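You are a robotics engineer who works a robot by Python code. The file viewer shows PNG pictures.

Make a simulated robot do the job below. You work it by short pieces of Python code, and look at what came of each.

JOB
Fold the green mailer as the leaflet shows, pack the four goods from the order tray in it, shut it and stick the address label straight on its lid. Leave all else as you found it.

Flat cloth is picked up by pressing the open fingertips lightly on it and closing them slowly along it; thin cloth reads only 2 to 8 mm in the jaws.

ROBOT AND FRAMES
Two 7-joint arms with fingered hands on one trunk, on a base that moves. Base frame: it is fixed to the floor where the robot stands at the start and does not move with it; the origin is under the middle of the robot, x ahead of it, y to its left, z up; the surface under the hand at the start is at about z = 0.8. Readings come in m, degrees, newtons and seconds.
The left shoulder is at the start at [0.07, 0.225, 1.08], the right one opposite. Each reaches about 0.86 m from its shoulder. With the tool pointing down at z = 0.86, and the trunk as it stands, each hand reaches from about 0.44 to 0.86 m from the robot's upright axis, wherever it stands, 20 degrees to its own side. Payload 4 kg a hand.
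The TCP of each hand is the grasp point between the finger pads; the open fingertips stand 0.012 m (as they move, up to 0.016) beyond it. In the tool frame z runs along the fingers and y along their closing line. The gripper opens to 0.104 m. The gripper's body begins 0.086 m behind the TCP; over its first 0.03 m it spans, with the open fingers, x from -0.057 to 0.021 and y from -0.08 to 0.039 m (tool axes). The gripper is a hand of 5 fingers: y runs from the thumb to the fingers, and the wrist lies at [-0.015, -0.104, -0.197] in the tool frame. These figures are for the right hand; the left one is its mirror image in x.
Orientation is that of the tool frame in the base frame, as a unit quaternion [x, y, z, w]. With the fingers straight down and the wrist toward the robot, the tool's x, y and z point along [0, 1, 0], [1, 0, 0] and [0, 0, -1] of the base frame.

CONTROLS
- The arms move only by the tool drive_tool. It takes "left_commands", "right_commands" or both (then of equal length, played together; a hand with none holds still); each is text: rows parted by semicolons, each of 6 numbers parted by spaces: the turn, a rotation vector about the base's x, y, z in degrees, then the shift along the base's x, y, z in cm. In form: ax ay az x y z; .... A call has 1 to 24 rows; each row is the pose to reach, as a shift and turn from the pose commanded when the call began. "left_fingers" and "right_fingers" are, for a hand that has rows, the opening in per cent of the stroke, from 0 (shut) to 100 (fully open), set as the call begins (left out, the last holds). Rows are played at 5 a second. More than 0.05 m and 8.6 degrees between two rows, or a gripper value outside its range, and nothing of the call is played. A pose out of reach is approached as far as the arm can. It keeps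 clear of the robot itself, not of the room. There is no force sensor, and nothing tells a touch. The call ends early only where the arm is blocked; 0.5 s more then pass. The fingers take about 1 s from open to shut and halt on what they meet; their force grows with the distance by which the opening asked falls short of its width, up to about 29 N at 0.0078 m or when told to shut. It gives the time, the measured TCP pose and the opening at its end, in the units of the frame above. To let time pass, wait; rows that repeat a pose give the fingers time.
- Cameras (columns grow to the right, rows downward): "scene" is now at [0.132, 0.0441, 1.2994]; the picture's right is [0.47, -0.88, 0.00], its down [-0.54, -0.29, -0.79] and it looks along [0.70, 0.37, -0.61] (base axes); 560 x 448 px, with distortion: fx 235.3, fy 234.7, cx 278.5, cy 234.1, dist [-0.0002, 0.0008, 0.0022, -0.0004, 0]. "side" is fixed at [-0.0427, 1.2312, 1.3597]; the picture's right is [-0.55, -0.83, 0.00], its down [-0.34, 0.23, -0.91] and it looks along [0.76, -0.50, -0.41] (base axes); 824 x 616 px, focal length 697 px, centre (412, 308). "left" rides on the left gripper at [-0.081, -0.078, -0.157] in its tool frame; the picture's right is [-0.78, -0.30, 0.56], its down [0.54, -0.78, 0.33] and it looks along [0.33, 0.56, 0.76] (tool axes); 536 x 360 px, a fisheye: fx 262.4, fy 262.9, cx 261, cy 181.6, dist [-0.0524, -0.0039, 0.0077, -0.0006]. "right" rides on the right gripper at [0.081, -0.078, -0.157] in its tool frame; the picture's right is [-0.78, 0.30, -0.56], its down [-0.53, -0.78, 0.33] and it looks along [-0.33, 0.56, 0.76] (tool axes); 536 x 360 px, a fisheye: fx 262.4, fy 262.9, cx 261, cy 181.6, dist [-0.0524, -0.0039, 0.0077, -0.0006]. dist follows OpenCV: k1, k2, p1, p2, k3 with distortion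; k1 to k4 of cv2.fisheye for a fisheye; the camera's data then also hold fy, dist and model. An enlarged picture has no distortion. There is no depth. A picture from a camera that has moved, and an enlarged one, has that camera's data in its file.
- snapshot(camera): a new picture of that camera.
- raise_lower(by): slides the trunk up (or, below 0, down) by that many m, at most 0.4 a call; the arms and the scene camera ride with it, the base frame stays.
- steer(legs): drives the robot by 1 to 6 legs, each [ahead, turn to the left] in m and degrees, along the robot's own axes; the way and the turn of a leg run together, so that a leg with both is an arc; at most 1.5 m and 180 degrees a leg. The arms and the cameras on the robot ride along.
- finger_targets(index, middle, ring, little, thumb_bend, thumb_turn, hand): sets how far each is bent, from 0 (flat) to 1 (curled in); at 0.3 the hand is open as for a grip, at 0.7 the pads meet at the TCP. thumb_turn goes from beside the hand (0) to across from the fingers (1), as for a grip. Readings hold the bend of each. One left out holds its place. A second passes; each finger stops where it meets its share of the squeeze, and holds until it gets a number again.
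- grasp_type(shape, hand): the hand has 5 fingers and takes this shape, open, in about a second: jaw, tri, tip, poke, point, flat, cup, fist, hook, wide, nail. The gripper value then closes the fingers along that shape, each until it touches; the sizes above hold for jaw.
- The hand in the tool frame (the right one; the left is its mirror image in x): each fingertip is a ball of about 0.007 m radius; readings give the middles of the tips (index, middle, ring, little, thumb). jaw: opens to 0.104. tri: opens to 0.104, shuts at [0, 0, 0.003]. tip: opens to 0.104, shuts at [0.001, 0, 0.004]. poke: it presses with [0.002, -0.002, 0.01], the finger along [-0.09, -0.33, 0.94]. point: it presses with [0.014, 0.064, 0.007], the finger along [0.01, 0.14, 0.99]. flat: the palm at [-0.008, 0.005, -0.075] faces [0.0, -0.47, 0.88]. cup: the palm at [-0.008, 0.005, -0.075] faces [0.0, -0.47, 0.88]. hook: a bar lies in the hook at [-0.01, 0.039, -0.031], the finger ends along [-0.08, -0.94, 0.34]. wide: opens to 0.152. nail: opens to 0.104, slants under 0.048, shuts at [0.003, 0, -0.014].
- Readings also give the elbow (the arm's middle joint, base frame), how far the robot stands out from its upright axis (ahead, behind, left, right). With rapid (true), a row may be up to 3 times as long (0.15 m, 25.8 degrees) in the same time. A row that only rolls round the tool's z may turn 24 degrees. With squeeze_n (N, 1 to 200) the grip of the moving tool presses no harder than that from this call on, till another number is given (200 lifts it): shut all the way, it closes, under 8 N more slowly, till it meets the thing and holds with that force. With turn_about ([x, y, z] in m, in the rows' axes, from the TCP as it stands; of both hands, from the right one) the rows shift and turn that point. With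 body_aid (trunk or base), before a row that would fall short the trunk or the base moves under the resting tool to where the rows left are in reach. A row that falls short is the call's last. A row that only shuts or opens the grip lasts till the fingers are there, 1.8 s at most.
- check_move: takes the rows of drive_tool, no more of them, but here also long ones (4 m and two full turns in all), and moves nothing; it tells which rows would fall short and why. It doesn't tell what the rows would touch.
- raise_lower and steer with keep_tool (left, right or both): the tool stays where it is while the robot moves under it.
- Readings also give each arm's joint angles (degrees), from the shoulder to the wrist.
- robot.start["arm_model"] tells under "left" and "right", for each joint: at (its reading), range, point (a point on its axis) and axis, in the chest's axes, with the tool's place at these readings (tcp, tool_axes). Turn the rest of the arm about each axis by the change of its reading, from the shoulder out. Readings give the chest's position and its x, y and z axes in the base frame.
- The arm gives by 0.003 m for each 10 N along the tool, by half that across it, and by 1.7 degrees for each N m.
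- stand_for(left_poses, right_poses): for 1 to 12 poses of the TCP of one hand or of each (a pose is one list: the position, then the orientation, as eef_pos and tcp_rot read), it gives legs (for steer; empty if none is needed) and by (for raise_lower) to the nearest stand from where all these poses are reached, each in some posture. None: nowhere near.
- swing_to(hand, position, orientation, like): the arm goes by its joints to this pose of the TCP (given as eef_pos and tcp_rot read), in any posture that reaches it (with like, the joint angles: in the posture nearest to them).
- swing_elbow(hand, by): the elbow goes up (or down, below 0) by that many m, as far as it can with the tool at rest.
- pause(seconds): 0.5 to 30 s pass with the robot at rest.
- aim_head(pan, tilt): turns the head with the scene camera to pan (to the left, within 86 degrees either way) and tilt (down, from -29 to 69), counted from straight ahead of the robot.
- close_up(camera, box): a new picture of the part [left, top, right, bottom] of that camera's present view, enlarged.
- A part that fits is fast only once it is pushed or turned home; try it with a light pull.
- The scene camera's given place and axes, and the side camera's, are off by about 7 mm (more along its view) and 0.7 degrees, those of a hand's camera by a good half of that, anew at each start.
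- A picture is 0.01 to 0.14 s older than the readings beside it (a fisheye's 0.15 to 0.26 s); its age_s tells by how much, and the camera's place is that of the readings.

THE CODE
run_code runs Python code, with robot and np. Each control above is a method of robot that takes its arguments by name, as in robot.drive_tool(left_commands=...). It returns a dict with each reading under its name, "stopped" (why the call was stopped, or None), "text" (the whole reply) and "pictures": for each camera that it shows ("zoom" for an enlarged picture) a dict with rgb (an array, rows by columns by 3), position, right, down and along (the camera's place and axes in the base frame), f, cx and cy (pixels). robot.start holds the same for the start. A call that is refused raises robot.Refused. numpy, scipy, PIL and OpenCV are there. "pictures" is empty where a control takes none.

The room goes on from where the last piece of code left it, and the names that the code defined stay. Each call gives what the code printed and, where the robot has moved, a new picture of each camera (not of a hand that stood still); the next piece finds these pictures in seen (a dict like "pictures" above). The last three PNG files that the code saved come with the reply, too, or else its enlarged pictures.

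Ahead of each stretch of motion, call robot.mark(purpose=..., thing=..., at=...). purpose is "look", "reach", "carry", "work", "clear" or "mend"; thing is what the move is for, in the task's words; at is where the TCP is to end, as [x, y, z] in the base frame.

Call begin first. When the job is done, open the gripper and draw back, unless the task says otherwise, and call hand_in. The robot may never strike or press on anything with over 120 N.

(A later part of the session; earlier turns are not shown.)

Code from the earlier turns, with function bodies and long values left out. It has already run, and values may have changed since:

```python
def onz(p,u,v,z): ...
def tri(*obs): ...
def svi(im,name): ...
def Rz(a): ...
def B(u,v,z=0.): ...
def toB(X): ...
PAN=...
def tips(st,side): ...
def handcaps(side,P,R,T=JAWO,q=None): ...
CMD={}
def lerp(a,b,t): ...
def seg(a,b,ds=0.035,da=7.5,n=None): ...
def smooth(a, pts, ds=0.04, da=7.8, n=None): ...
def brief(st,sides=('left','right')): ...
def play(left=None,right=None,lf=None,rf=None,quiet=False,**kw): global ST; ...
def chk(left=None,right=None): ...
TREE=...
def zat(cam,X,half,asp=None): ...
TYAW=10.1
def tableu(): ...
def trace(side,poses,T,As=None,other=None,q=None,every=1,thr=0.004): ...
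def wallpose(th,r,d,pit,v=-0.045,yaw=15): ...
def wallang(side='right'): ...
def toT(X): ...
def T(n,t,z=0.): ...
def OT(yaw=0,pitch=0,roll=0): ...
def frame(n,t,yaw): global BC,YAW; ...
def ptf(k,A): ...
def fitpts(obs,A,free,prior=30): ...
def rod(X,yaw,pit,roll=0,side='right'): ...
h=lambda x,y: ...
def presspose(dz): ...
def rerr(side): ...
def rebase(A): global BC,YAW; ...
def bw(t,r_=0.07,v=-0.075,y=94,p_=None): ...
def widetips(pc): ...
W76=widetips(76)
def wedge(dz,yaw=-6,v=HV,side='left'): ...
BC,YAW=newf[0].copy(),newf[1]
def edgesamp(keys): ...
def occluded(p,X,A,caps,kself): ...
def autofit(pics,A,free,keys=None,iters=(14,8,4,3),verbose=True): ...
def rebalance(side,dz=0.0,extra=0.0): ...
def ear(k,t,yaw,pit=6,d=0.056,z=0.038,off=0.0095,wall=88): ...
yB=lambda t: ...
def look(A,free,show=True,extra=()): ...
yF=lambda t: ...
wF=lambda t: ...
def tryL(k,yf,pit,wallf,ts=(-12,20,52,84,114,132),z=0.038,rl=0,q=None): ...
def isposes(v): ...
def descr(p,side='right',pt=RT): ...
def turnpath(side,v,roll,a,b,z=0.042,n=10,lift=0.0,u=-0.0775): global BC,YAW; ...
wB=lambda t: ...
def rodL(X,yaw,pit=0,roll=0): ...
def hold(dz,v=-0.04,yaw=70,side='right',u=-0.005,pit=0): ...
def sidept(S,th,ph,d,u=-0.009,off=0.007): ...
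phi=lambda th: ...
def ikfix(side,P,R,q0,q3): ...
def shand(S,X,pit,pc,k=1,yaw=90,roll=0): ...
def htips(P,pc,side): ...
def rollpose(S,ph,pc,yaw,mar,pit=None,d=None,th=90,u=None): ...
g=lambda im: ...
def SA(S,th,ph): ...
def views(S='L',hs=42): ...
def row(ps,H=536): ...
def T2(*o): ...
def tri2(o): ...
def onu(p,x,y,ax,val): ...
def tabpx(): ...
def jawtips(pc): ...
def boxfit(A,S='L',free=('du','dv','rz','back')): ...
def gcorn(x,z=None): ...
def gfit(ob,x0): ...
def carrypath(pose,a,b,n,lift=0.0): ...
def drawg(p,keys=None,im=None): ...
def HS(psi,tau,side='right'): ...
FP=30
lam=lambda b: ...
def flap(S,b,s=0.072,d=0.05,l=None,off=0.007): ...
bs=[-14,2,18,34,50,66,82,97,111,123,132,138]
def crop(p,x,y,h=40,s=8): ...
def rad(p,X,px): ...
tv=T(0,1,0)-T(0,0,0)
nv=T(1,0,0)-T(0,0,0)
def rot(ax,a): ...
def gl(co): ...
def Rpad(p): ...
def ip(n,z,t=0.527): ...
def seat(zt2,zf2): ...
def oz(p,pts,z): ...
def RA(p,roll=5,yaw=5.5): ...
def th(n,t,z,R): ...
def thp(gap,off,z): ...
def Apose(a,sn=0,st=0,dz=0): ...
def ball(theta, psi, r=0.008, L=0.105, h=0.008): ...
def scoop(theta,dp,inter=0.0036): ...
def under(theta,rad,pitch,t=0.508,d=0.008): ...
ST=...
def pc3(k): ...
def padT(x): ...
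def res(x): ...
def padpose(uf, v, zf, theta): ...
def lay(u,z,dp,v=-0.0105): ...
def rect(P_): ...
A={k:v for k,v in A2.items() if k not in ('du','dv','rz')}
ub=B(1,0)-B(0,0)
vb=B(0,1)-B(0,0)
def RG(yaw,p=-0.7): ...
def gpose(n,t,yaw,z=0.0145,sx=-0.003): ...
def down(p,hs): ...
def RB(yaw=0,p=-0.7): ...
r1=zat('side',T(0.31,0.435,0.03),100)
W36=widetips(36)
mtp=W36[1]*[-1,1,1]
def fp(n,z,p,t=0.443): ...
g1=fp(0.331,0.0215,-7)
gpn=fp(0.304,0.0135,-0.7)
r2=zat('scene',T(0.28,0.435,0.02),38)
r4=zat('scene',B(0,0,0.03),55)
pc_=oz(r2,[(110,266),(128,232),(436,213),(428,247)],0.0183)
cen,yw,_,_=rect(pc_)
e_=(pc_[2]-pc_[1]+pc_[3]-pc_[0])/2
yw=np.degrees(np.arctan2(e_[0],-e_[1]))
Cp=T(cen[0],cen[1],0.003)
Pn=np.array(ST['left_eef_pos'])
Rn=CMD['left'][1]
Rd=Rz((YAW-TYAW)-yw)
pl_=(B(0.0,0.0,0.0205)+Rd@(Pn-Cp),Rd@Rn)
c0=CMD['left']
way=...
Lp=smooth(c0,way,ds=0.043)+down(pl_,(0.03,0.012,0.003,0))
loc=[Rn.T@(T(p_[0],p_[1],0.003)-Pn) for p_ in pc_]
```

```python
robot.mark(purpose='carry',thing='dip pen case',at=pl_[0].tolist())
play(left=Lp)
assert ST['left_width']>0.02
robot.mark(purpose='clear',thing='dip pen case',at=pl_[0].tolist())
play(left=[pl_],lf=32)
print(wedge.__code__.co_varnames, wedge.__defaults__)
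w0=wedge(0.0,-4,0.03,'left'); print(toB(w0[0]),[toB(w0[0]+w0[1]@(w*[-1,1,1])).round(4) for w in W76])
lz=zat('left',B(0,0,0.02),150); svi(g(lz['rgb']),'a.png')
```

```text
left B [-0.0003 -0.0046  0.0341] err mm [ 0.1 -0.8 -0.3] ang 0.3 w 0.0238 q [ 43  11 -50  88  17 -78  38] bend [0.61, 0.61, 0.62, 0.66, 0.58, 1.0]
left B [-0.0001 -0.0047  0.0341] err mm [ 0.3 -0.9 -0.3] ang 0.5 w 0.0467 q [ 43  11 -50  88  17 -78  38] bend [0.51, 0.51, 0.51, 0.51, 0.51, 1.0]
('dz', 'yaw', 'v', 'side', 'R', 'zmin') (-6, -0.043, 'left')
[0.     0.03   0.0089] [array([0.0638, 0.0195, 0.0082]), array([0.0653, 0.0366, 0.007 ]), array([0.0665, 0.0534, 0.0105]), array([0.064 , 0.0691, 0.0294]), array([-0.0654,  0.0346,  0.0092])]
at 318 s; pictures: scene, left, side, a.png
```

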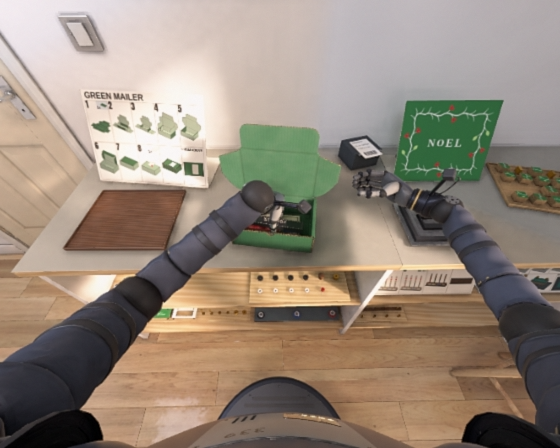

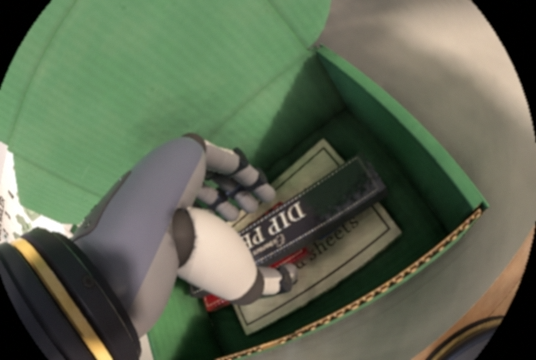

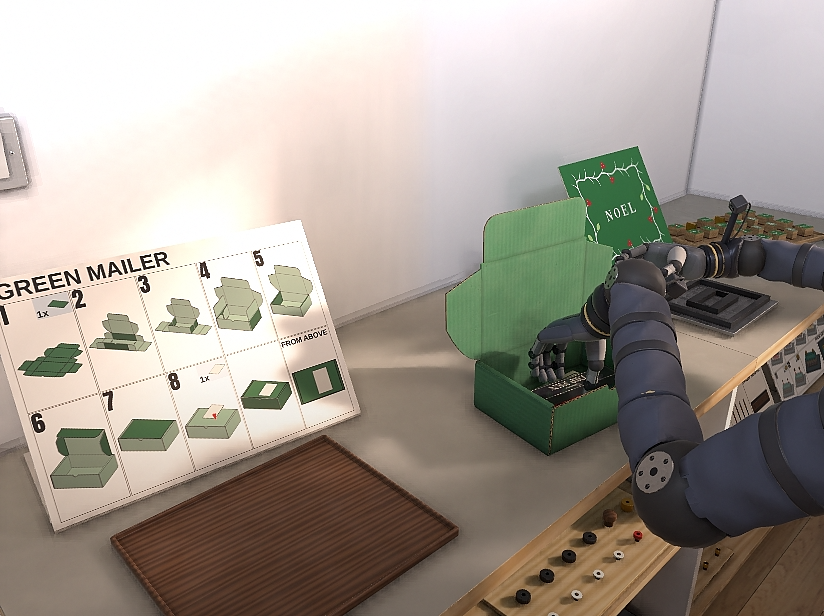

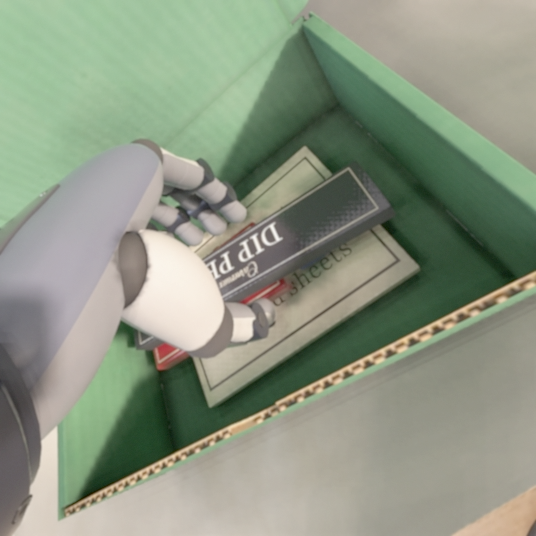

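```python
print('pad',[toB(onz(lz,u_,v_,0.803+0.008)).round(4) for u_,v_ in [(210,403),(419,266),(306,146)]])
print('pen',[toB(onz(lz,u_,v_,0.803+0.034)).round(4) for u_,v_ in [(353,161),(391,204)]])
A2=look(A,('du','dv','rz','back','lid'),show=False)
import dis
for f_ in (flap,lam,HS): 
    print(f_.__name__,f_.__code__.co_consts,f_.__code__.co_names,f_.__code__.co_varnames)
print([(b_,round(float(lam(b_)),1)) for b_ in bs])
print(PAN['dustR'],TREE['dustR'],PAN['tuck'],TREE['tuck'],PAN['lid'],TREE['lid'],PAN['back'],TREE['back'])
x_=flap('R',50); print(type(x_),len(x_),x_)
```

```text
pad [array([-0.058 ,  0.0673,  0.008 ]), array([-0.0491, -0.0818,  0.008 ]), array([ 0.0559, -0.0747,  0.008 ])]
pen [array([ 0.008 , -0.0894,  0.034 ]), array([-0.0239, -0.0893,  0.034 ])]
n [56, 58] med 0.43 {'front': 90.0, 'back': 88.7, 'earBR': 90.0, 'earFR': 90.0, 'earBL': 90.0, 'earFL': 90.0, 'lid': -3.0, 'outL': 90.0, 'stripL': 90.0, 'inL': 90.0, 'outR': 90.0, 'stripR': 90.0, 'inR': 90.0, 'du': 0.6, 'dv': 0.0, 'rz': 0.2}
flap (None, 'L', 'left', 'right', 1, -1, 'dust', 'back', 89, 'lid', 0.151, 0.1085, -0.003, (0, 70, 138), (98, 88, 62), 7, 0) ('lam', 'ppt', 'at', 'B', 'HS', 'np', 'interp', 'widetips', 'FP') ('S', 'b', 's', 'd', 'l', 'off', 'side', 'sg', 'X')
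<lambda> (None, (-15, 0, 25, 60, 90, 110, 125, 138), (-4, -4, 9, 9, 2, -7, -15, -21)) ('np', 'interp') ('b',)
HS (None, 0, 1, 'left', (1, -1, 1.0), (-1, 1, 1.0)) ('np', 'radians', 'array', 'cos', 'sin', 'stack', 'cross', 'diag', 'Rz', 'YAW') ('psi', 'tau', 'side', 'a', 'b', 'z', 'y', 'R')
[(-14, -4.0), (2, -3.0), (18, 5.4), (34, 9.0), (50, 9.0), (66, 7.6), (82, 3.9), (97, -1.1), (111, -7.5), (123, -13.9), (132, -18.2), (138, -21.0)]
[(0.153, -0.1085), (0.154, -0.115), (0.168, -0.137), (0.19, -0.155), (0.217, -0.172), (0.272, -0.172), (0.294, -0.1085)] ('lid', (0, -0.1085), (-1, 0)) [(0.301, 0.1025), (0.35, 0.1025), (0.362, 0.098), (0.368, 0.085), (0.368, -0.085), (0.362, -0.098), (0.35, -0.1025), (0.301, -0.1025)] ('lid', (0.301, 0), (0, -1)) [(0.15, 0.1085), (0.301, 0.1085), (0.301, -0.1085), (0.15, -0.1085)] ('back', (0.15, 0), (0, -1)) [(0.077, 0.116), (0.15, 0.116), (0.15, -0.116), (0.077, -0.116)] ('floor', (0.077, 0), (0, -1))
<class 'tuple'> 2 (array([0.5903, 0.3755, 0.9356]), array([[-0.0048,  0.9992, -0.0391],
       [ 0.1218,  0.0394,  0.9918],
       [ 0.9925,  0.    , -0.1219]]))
at 318 s; pictures: 1171_zoom.png, 1173_zoom.png
```

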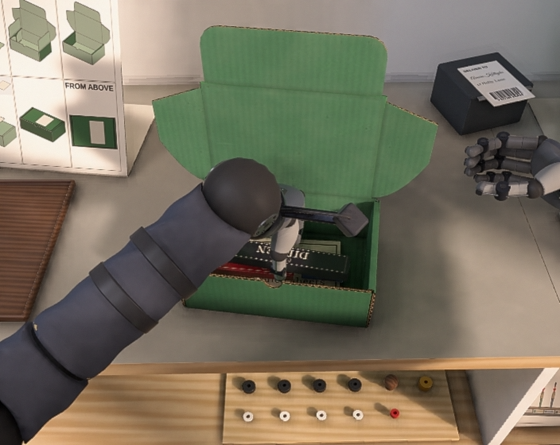

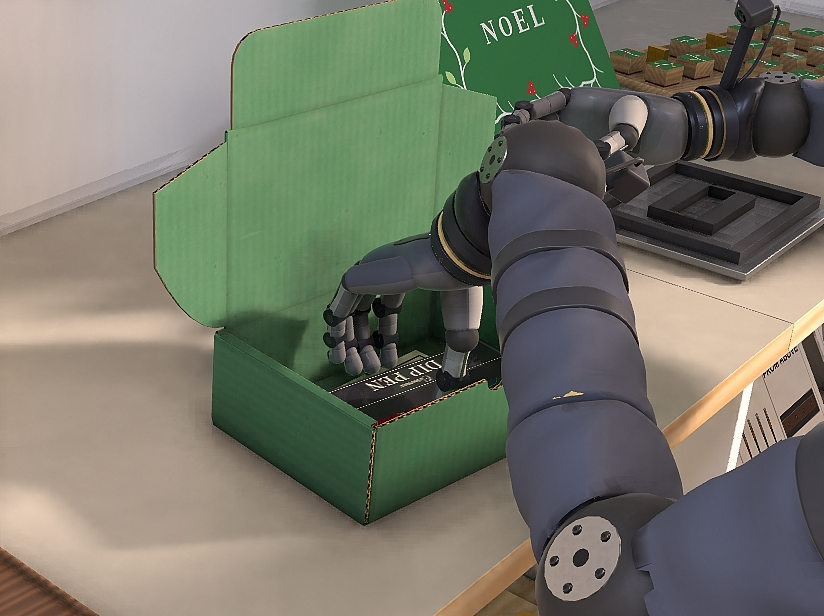

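```python
wl=wedge(-0.007,-4,0.03,'left')
LW=[lerp(CMD['left'],(wedge(0.027,-4,0.03,'left')),0.35),lerp(CMD['left'],(wedge(0.027,-4,0.03,'left')),0.75),wedge(0.025,-4,0.03,'left'),wedge(0.012,-4,0.03,'left'),wedge(0.002,-4,0.03,'left'),wl]
FR=[flap('R',b_) for b_ in bs]
RW=seg(CMD['right'],FR[0],n=len(LW))
WT=widetips(FP)
for b_,p in zip(bs,FR):
    Ab=dict(A,dustR=b_,lid=float(lam(b_)))
    print(b_,toB(p[0]).round(3),[toB(p[0]+p[1]@w).round(3).tolist() for w in WT[:3]])
oc=handcaps('left',wl[0],wl[1],W76)
try:
    trace('right',FR,WT,[dict(A,dustR=max(b_,0),lid=float(lam(b_))) for b_ in bs],other=oc)
except Exception as e: print(e)
chk(left=LW+[wl]*len(FR),right=RW+FR)
```

```text
-14 [ 0.075 -0.163  0.136] [[0.104, -0.154, 0.141], [0.104, -0.156, 0.124], [0.106, -0.162, 0.109]]
2 [ 0.061 -0.167  0.137] [[0.089, -0.158, 0.143], [0.09, -0.16, 0.126], [0.091, -0.166, 0.11]]
18 [ 0.036 -0.166  0.137] [[0.065, -0.158, 0.143], [0.065, -0.16, 0.126], [0.067, -0.166, 0.11]]
34 [ 0.017 -0.16   0.134] [[0.047, -0.154, 0.14], [0.047, -0.156, 0.123], [0.048, -0.162, 0.107]]
50 [ 0.005 -0.152  0.133] [[0.035, -0.147, 0.138], [0.035, -0.148, 0.121], [0.036, -0.154, 0.105]]
66 [-0.002 -0.14   0.133] [[0.028, -0.136, 0.138], [0.028, -0.138, 0.121], [0.028, -0.144, 0.105]]
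82 [-0.004 -0.125  0.135] [[0.026, -0.123, 0.141], [0.026, -0.125, 0.124], [0.026, -0.131, 0.108]]
97 [-0.    -0.109  0.14 ] [[0.03, -0.11, 0.145], [0.03, -0.112, 0.128], [0.029, -0.118, 0.112]]
111 [ 0.01  -0.094  0.144] [[0.039, -0.098, 0.15], [0.039, -0.1, 0.133], [0.038, -0.106, 0.117]]
123 [ 0.022 -0.081  0.147] [[0.052, -0.088, 0.153], [0.051, -0.09, 0.136], [0.05, -0.095, 0.12]]
132 [ 0.032 -0.072  0.148] [[0.061, -0.081, 0.153], [0.061, -0.083, 0.136], [0.059, -0.088, 0.121]]
138 [ 0.04  -0.067  0.147] [[0.068, -0.077, 0.153], [0.067, -0.078, 0.136], [0.065, -0.084, 0.12]]
0 [ 37  35 -34  68 128 -42   1]  (0.152, 'thb', 'cam') {}
1 [ 34  37 -33  73 128 -39   2]  (0.143, 'thb', 'cam') {'dustR': ('f0b', 0.3)}
2 [ 29  41 -33  82 127 -32   5]  (0.125, 'thb', 'cam') {'dustR': ('f1b', -0.5)}
3 [ 25  43 -34  89 126 -26   7]  (0.11, 'thb', 'cam') {'dustR': ('f1b', -1.0)}
4 [ 24  44 -36  93 124 -19   9]  (0.096, 'thb', 'cam') {'dustR': ('f1b', -0.5)}
5 [ 24  46 -41  97 122 -12  13]  (0.082, 'thb', 'cam') {'dustR': ('f0b', -0.5)}
6 [ 32  50 -55 102 128   4  13]  (0.067, 'thb', 'cam') {'dustR': ('f0b', -0.8)}
7 [ 39  50 -65 105 138  17   5]  (0.056, 'thb', 'cam') {'dustR': ('f0b', -1.2)}
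8 [ 42  47 -69 106 144  27   0]  (0.052, 'thb', 'cam') {'dustR': ('f0b', -1.5)}
9 [ 43  43 -70 105 147  34  -3]  (0.051, 'thb', 'cam') {'dustR': ('f1b', -2.4)}
10 [ 44  40 -70 104 148  39  -5]  (0.046, 'tha', 'cam') {'dustR': ('f1b', -3.9)}
11 [ 44  38 -70 102 149  42  -6]  (0.046, 'tha', 'cam') {'dustR': ('f1b', -5.0)}
every row is in reach
left fingertips at the last pose, as now bent (base frame): [[0.611, 0.549, 0.8], [0.612, 0.566, 0.801], [0.613, 0.582, 0.804], [0.616, 0.597, 0.817], [0.547, 0.558, 0.802]]
right fingertips at the last pose, as now bent (base frame): [[0.651, 0.452, 0.956], [0.648, 0.45, 0.939], [0.648, 0.446, 0.923], [0.642, 0.431, 0.909], [0.596, 0.478, 0.95]]
at 318 s; pictures: scene, side
```

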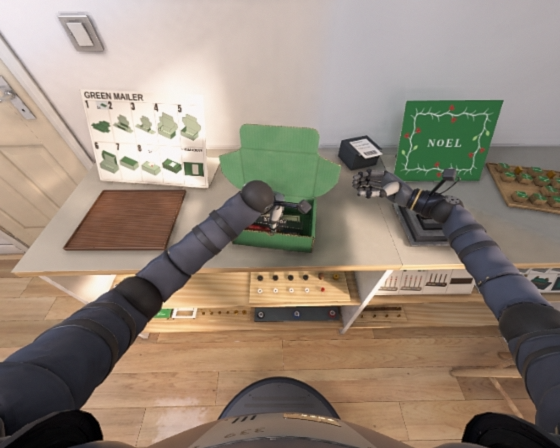

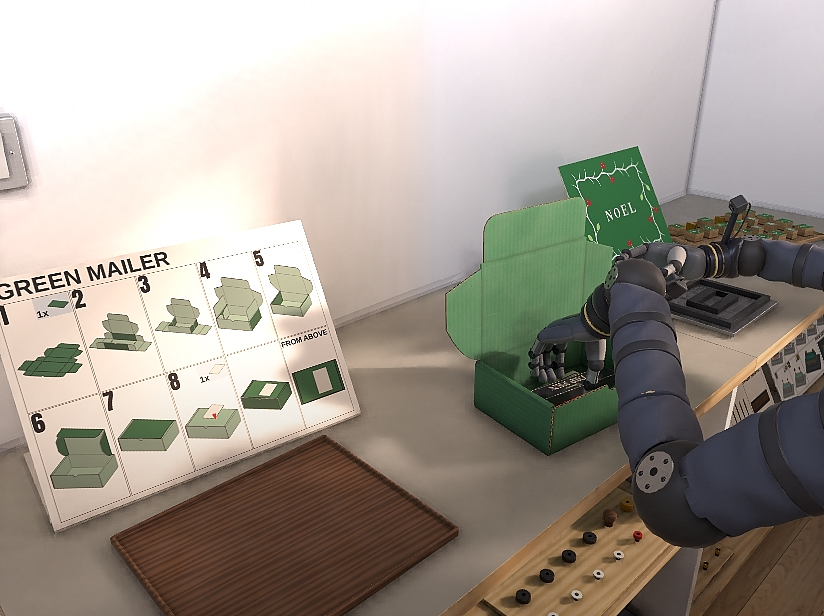

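```python
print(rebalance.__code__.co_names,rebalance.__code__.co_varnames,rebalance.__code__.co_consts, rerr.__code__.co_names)
robot.mark(purpose='reach',thing='right dust flap',at=FR[0][0].tolist())
play(left=LW,right=RW,lf=76,squeeze_n=200)
print([toB(x).round(4) for x in tips(ST,'left')], rerr('left'))
print([toB(x).round(4) for x in tips(ST,'right')])
r1=zat('side',B(0.03,0,0.1),130); r2=zat('right',B(0.07,-0.13,0.13),140)
svi(row([r1,r2],560),'a.png')
```

```text
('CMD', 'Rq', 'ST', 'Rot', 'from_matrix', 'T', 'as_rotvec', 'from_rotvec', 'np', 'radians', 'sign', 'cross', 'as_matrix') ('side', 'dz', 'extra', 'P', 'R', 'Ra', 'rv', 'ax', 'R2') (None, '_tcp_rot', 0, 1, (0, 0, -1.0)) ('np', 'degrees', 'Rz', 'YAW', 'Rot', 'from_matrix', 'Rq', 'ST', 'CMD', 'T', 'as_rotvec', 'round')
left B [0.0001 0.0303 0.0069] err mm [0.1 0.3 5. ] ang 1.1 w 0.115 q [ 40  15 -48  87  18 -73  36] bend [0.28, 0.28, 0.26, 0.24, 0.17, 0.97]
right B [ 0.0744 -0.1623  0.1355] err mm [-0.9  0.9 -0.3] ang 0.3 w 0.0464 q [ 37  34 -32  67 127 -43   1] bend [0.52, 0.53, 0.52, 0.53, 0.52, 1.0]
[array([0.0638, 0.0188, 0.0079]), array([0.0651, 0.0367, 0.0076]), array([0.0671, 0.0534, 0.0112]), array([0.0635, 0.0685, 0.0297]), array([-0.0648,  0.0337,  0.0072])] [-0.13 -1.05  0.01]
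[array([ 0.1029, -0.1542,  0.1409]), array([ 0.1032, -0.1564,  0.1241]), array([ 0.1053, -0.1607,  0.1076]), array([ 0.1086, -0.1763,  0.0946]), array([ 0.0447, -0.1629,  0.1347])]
at 320 s; pictures: scene, right, left, side, a.png
```

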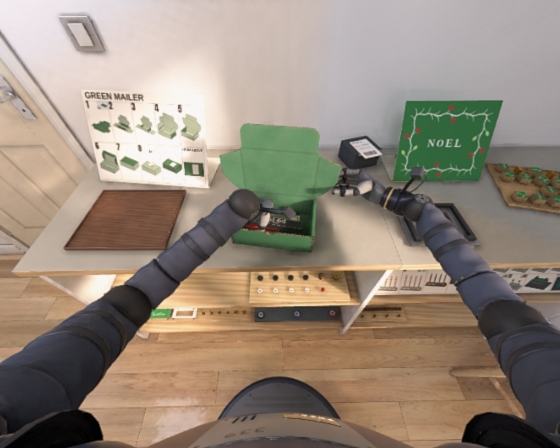

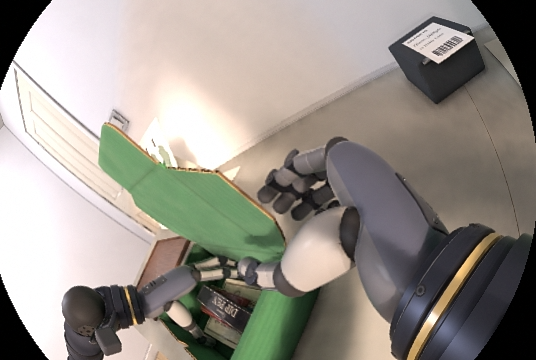

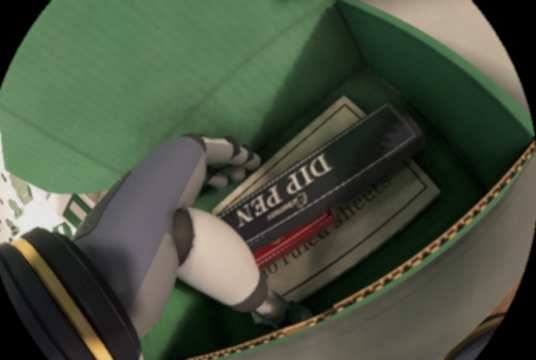

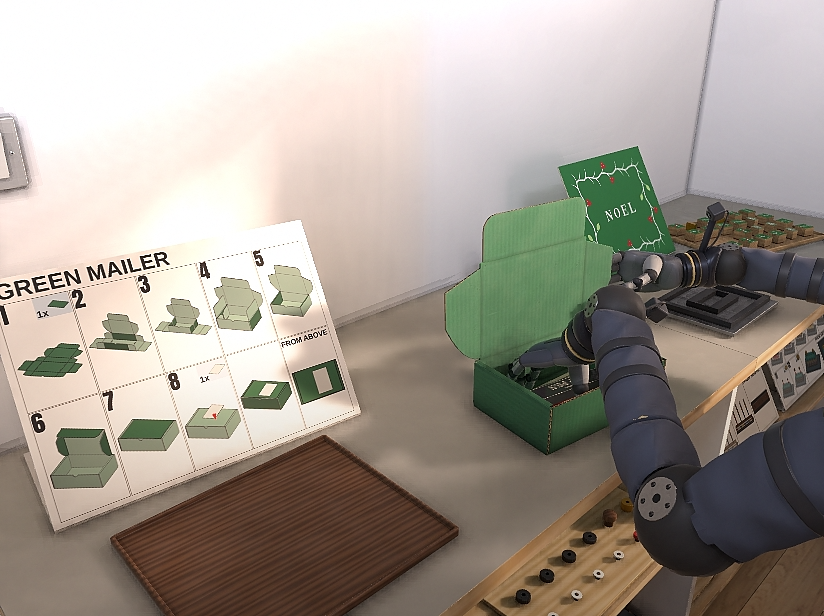

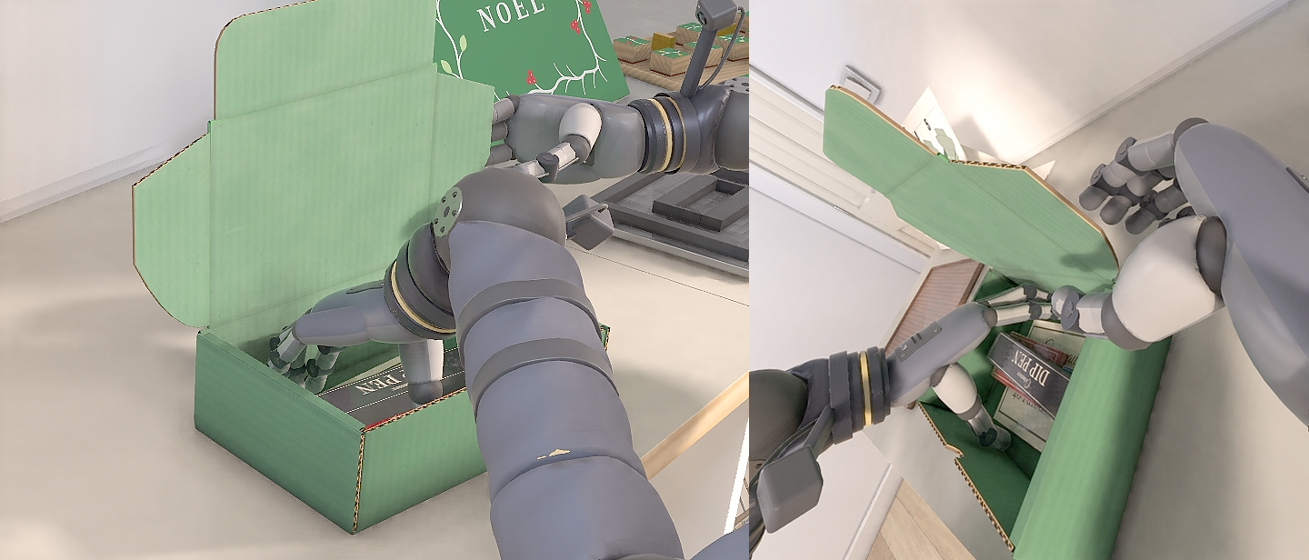

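```python
robot.mark(purpose='work',thing='right dust flap',at=FR[9][0].tolist())
play(right=FR[1:10])
print(ST['stopped'],[toB(x).round(4) for x in tips(ST,'right')])
Ab=dict(A,dustR=123,lid=-14)
A2=look(Ab,('du','dv','rz','back','lid','dustR'),show=True)
```

```text
right B [ 0.0227 -0.0838  0.1468] err mm [ 0.6 -2.6 -0.6] ang 0.4 w 0.0448 q [ 49  44 -78 105 144  37   4] bend [0.53, 0.53, 0.52, 0.53, 0.52, 1.0]
None [array([ 0.0517, -0.0902,  0.1526]), array([ 0.0503, -0.0925,  0.1354]), array([ 0.0501, -0.0982,  0.1189]), array([ 0.0451, -0.1134,  0.106 ]), array([-0.0031, -0.0692,  0.1459])]
n [55, 62] med 0.62 {'front': 90.0, 'back': 87.8, 'earBR': 90.0, 'earFR': 90.0, 'earBL': 90.0, 'earFL': 90.0, 'lid': -5.8, 'outL': 90.0, 'stripL': 90.0, 'inL': 90.0, 'outR': 90.0, 'stripR': 90.0, 'inR': 90.0, 'dustR': 123.7, 'du': 4.0, 'dv': 0.1, 'rz': -0.4}
at 323 s; pictures: scene, right, side, a.png, b.png
```

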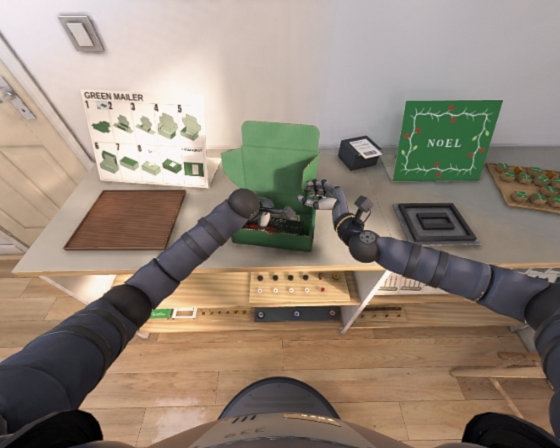

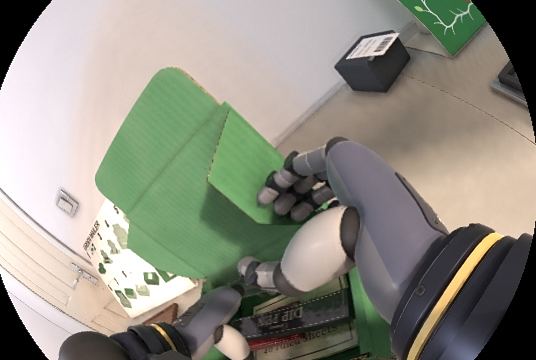

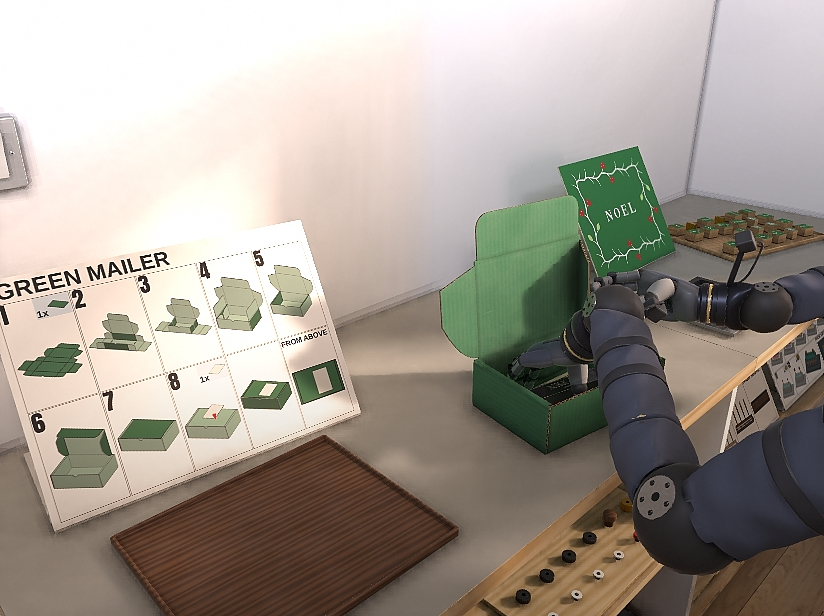

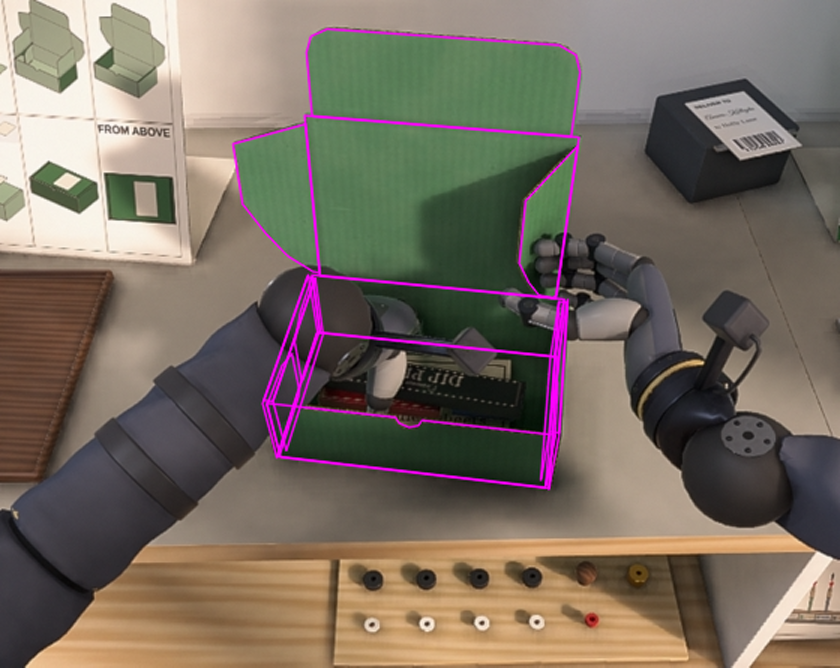

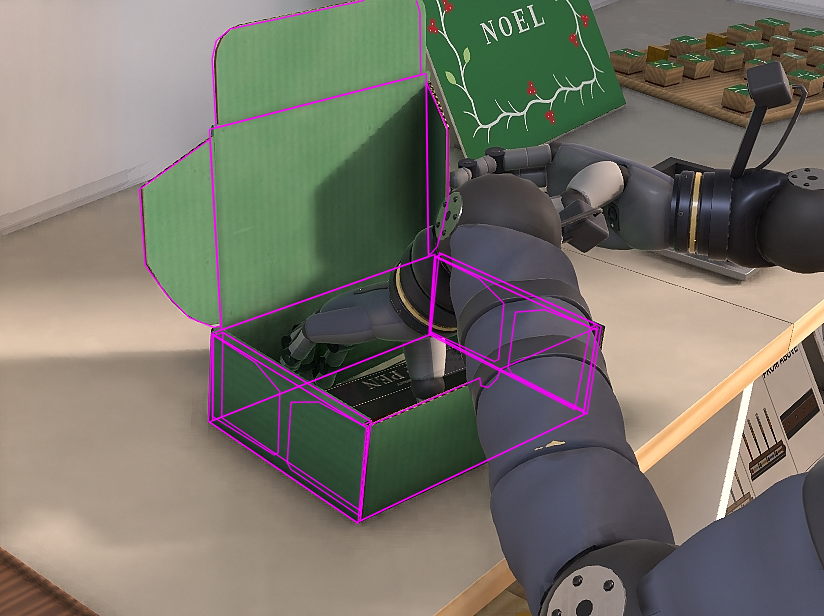

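```python
Lp=[flap('R',131,l=-15.5),flap('R',139,l=-17)]
print([toB(p[0]).round(4) for p in Lp])
robot.mark(purpose='work',thing='right dust flap',at=Lp[-1][0].tolist())
play(right=Lp)
A2=look(dict(A2,dustR=138,lid=-9),('du','dv','rz','back','lid','dustR'),show=True)
```

```text
[array([ 0.0279, -0.0734,  0.1472]), array([ 0.0343, -0.0663,  0.1464])]
right B [ 0.0342 -0.069   0.1471] err mm [-0.2 -2.7  0.7] ang 0.4 w 0.0455 q [ 49  39 -78 103 147  45   1] bend [0.53, 0.53, 0.52, 0.53, 0.52, 1.0]
n [46, 63] med 0.55 {'front': 90.0, 'back': 85.6, 'earBR': 90.0, 'earFR': 90.0, 'earBL': 90.0, 'earFL': 90.0, 'lid': -5.7, 'outL': 90.0, 'stripL': 90.0, 'inL': 90.0, 'outR': 90.0, 'stripR': 90.0, 'inR': 90.0, 'dustR': 137.8, 'du': 5.5, 'dv': 0.9, 'rz': 0.3}
at 324 s; pictures: scene, right, left, side, a.png, b.png
```

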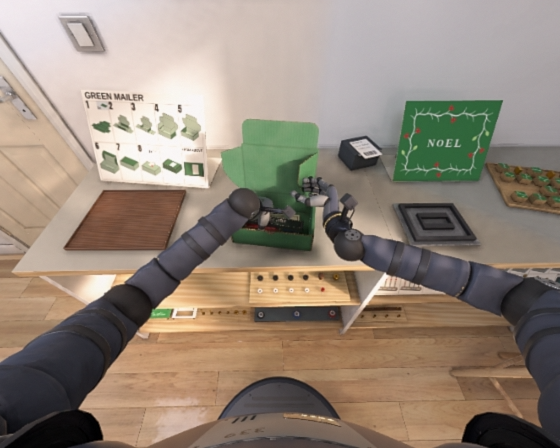

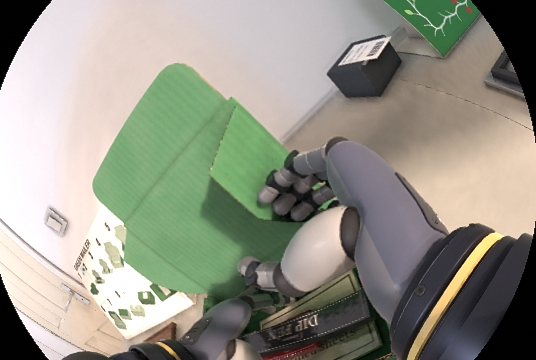

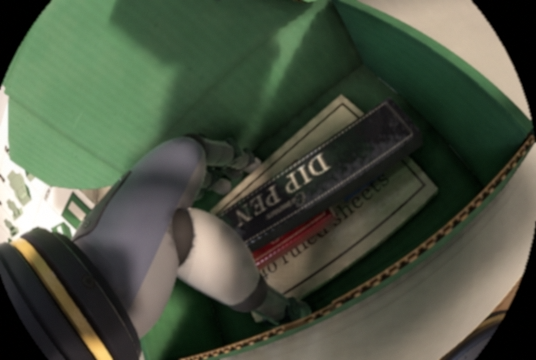

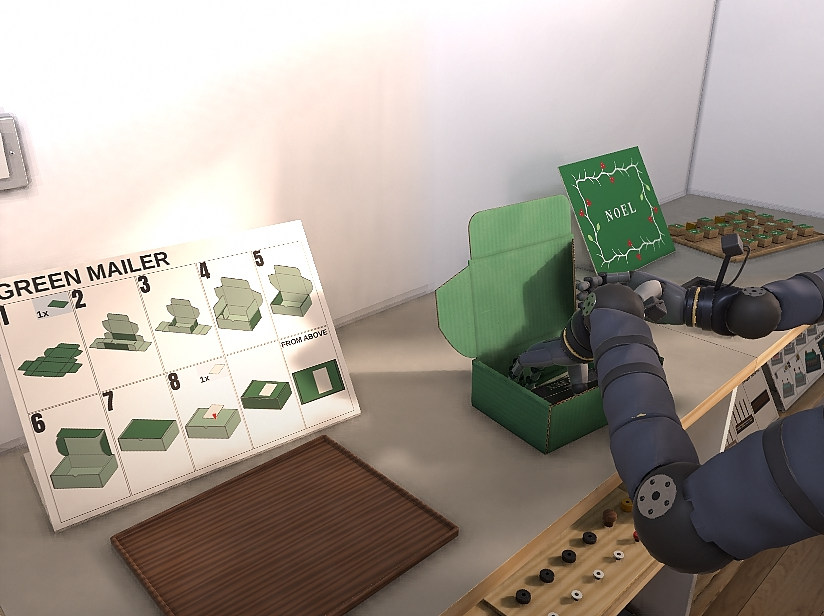

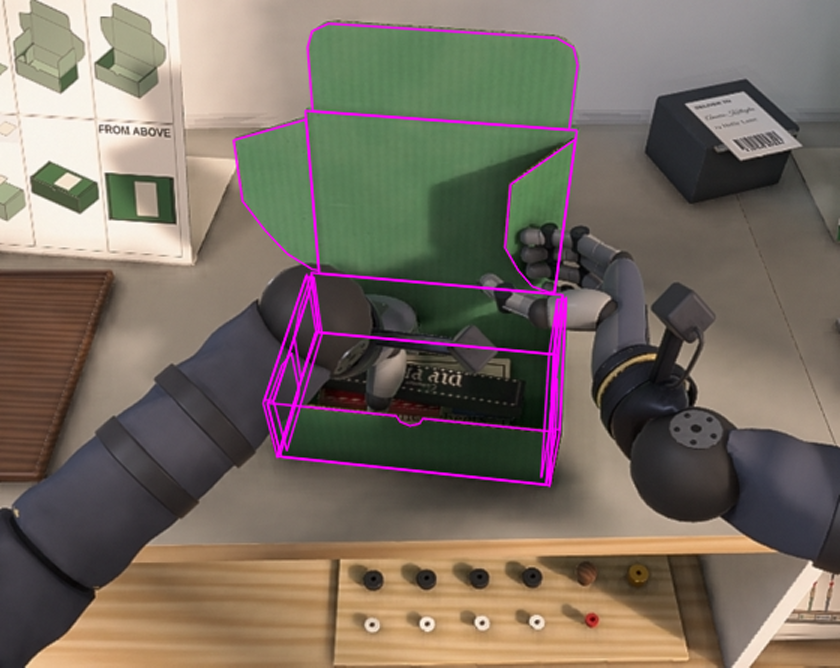

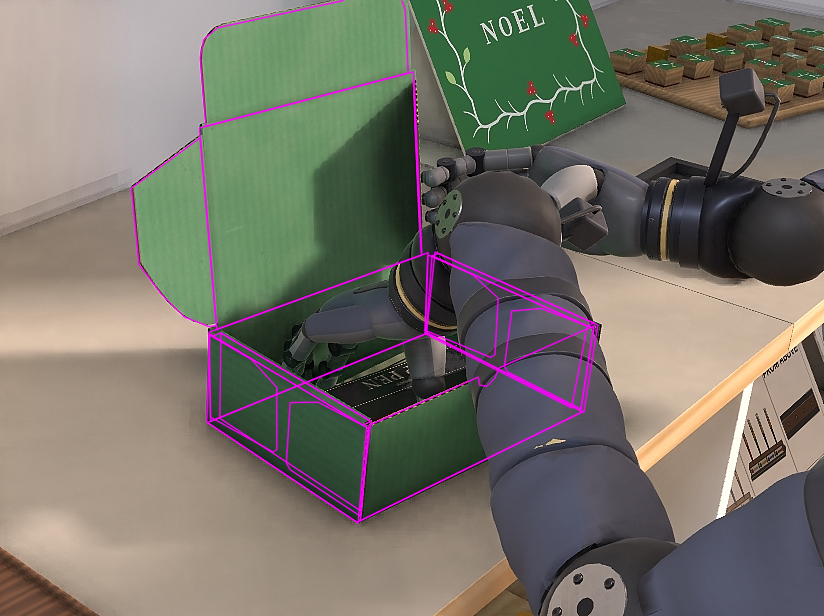

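```python
def sh(p,du=0,dv=0,dz=0): return (p[0]+du*ub+dv*vb+np.array([0,0,dz]),p[1])
RR=[flap('R',124,l=-13),flap('R',107,l=-9),flap('R',90,l=-6),sh(flap('R',80,l=-4),-0.022,-0.004,0.004)]
wl=CMD['left']
LL=[wl,sh(wl,0,0,0.012),sh(wl,0,0.002,0.05),sh(wl,-0.006,0.012,0.095)]
robot.mark(purpose='clear',thing='right dust flap',at=RR[-1][0].tolist())
play(left=LL,right=RR)
A2=look(dict(A2,dustR=93,lid=-5,back=88),('du','dv','rz','back','lid','dustR'),show=True)
```

```text
left B [-0.0046  0.0409  0.0974] err mm [ 1.4 -1.1  0.5] ang 0.3 w 0.1156 q [ 47  17 -45  95  25 -86  35] bend [0.27, 0.27, 0.27, 0.24, 0.15, 0.97]
right B [-0.0182 -0.1298  0.1456] err mm [-2.7  0.9 -0.2] ang 0.4 w 0.0456 q [ 35  54 -59 105 120   6  23] bend [0.53, 0.53, 0.52, 0.53, 0.52, 1.0]
n [68, 54] med 0.62 {'front': 90.0, 'back': 87.2, 'earBR': 90.0, 'earFR': 90.0, 'earBL': 90.0, 'earFL': 90.0, 'lid': -5.2, 'outL': 90.0, 'stripL': 90.0, 'inL': 90.0, 'outR': 90.0, 'stripR': 90.0, 'inR': 90.0, 'dustR': 91.9, 'du': 4.2, 'dv': 0.7, 'rz': 1.5}
at 325 s; pictures: scene, right, left, side, a.png, b.png
```

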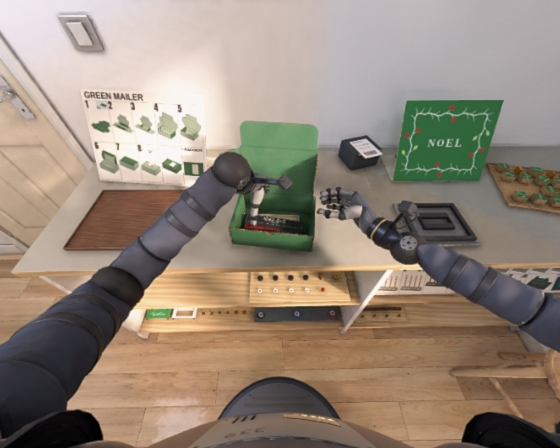

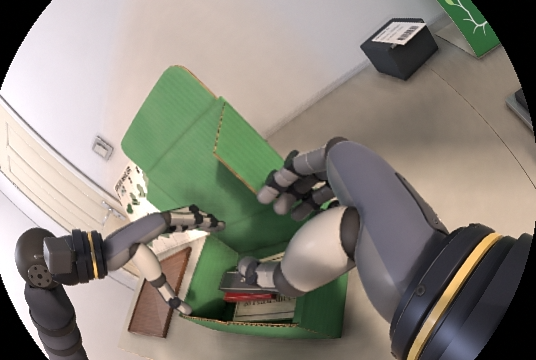

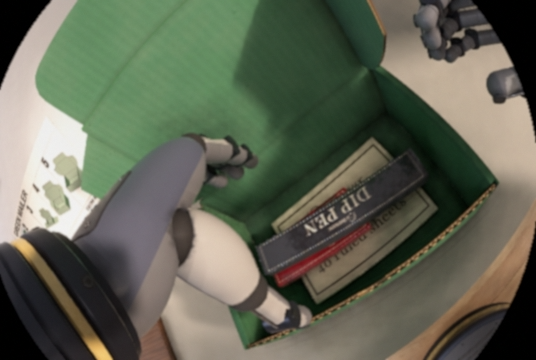

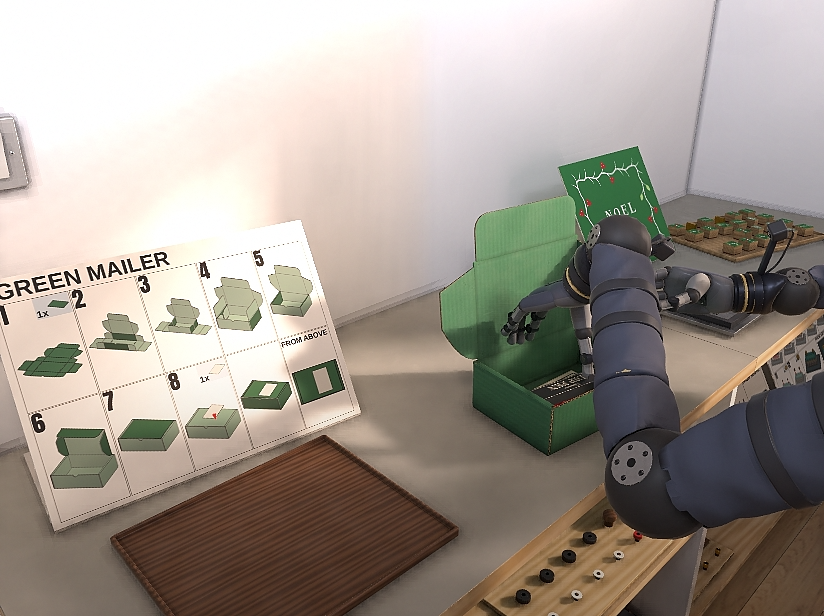

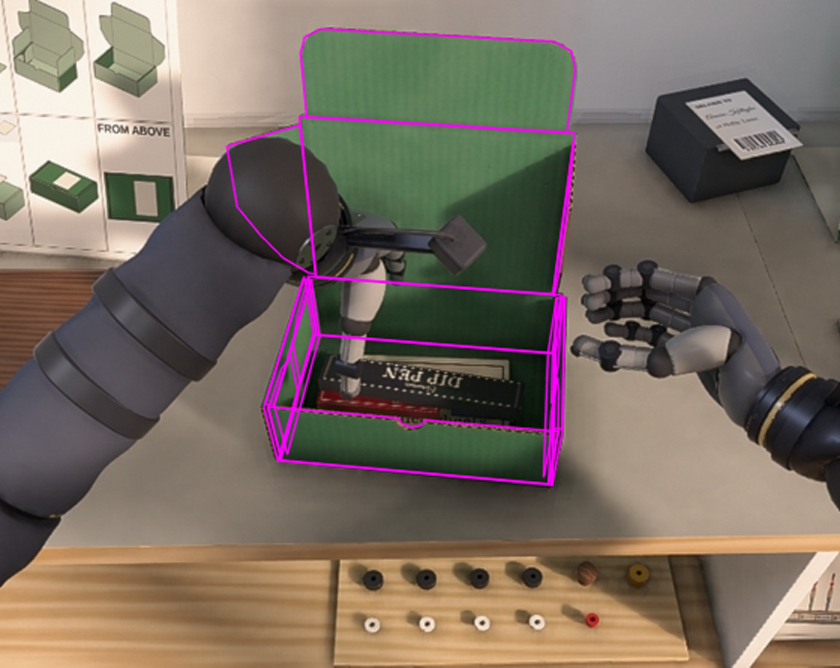

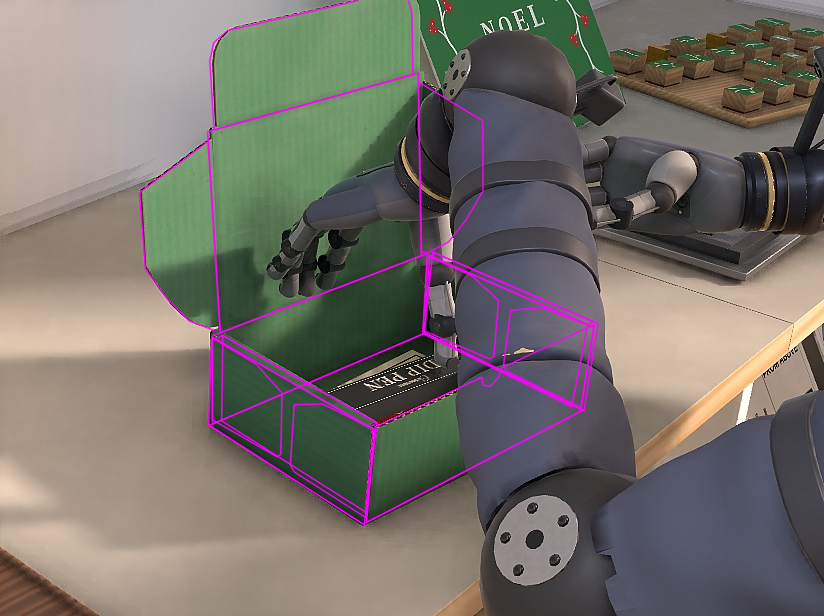

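```python
import inspect
A3=look(A2,['du','dv','rz','back','lid','dustR','dustL','front','tuck'])
print(A3)
brief(ST)
```

```text
n [66, 57] med 0.71 {'front': 88.5, 'back': 85.2, 'earBR': 90.0, 'earFR': 90.0, 'earBL': 90.0, 'earFL': 90.0, 'lid': -0.9, 'outL': 90.0, 'stripL': 90.0, 'inL': 90.0, 'outR': 90.0, 'stripR': 90.0, 'inR': 90.0, 'dustR': 92.0, 'du': 4.9, 'dv': 0.8, 'rz': 1.2, 'dustL': 1.2, 'tuck': -4.6}
{'front': 88.5, 'back': 85.2, 'earBR': 90.0, 'earFR': 90.0, 'earBL': 90.0, 'earFL': 90.0, 'lid': -0.9, 'outL': 90.0, 'stripL': 90.0, 'inL': 90.0, 'outR': 90.0, 'stripR': 90.0, 'inR': 90.0, 'dustR': 92.0, 'du': 4.9, 'dv': 0.8, 'rz': 1.2, 'dustL': 1.2, 'tuck': -4.6}
left B [-0.0046  0.0409  0.0974] err mm [ 1.4 -1.1  0.5] ang 0.3 w 0.1156 q [ 47  17 -45  95  25 -86  35] bend [0.27, 0.27, 0.27, 0.24, 0.15, 0.97]
right B [-0.0182 -0.1298  0.1456] err mm [-2.7  0.9 -0.2] ang 0.4 w 0.0456 q [ 35  54 -59 105 120   6  23] bend [0.53, 0.53, 0.52, 0.53, 0.52, 1.0]
at 325 s; pictures: a.png, b.png
```

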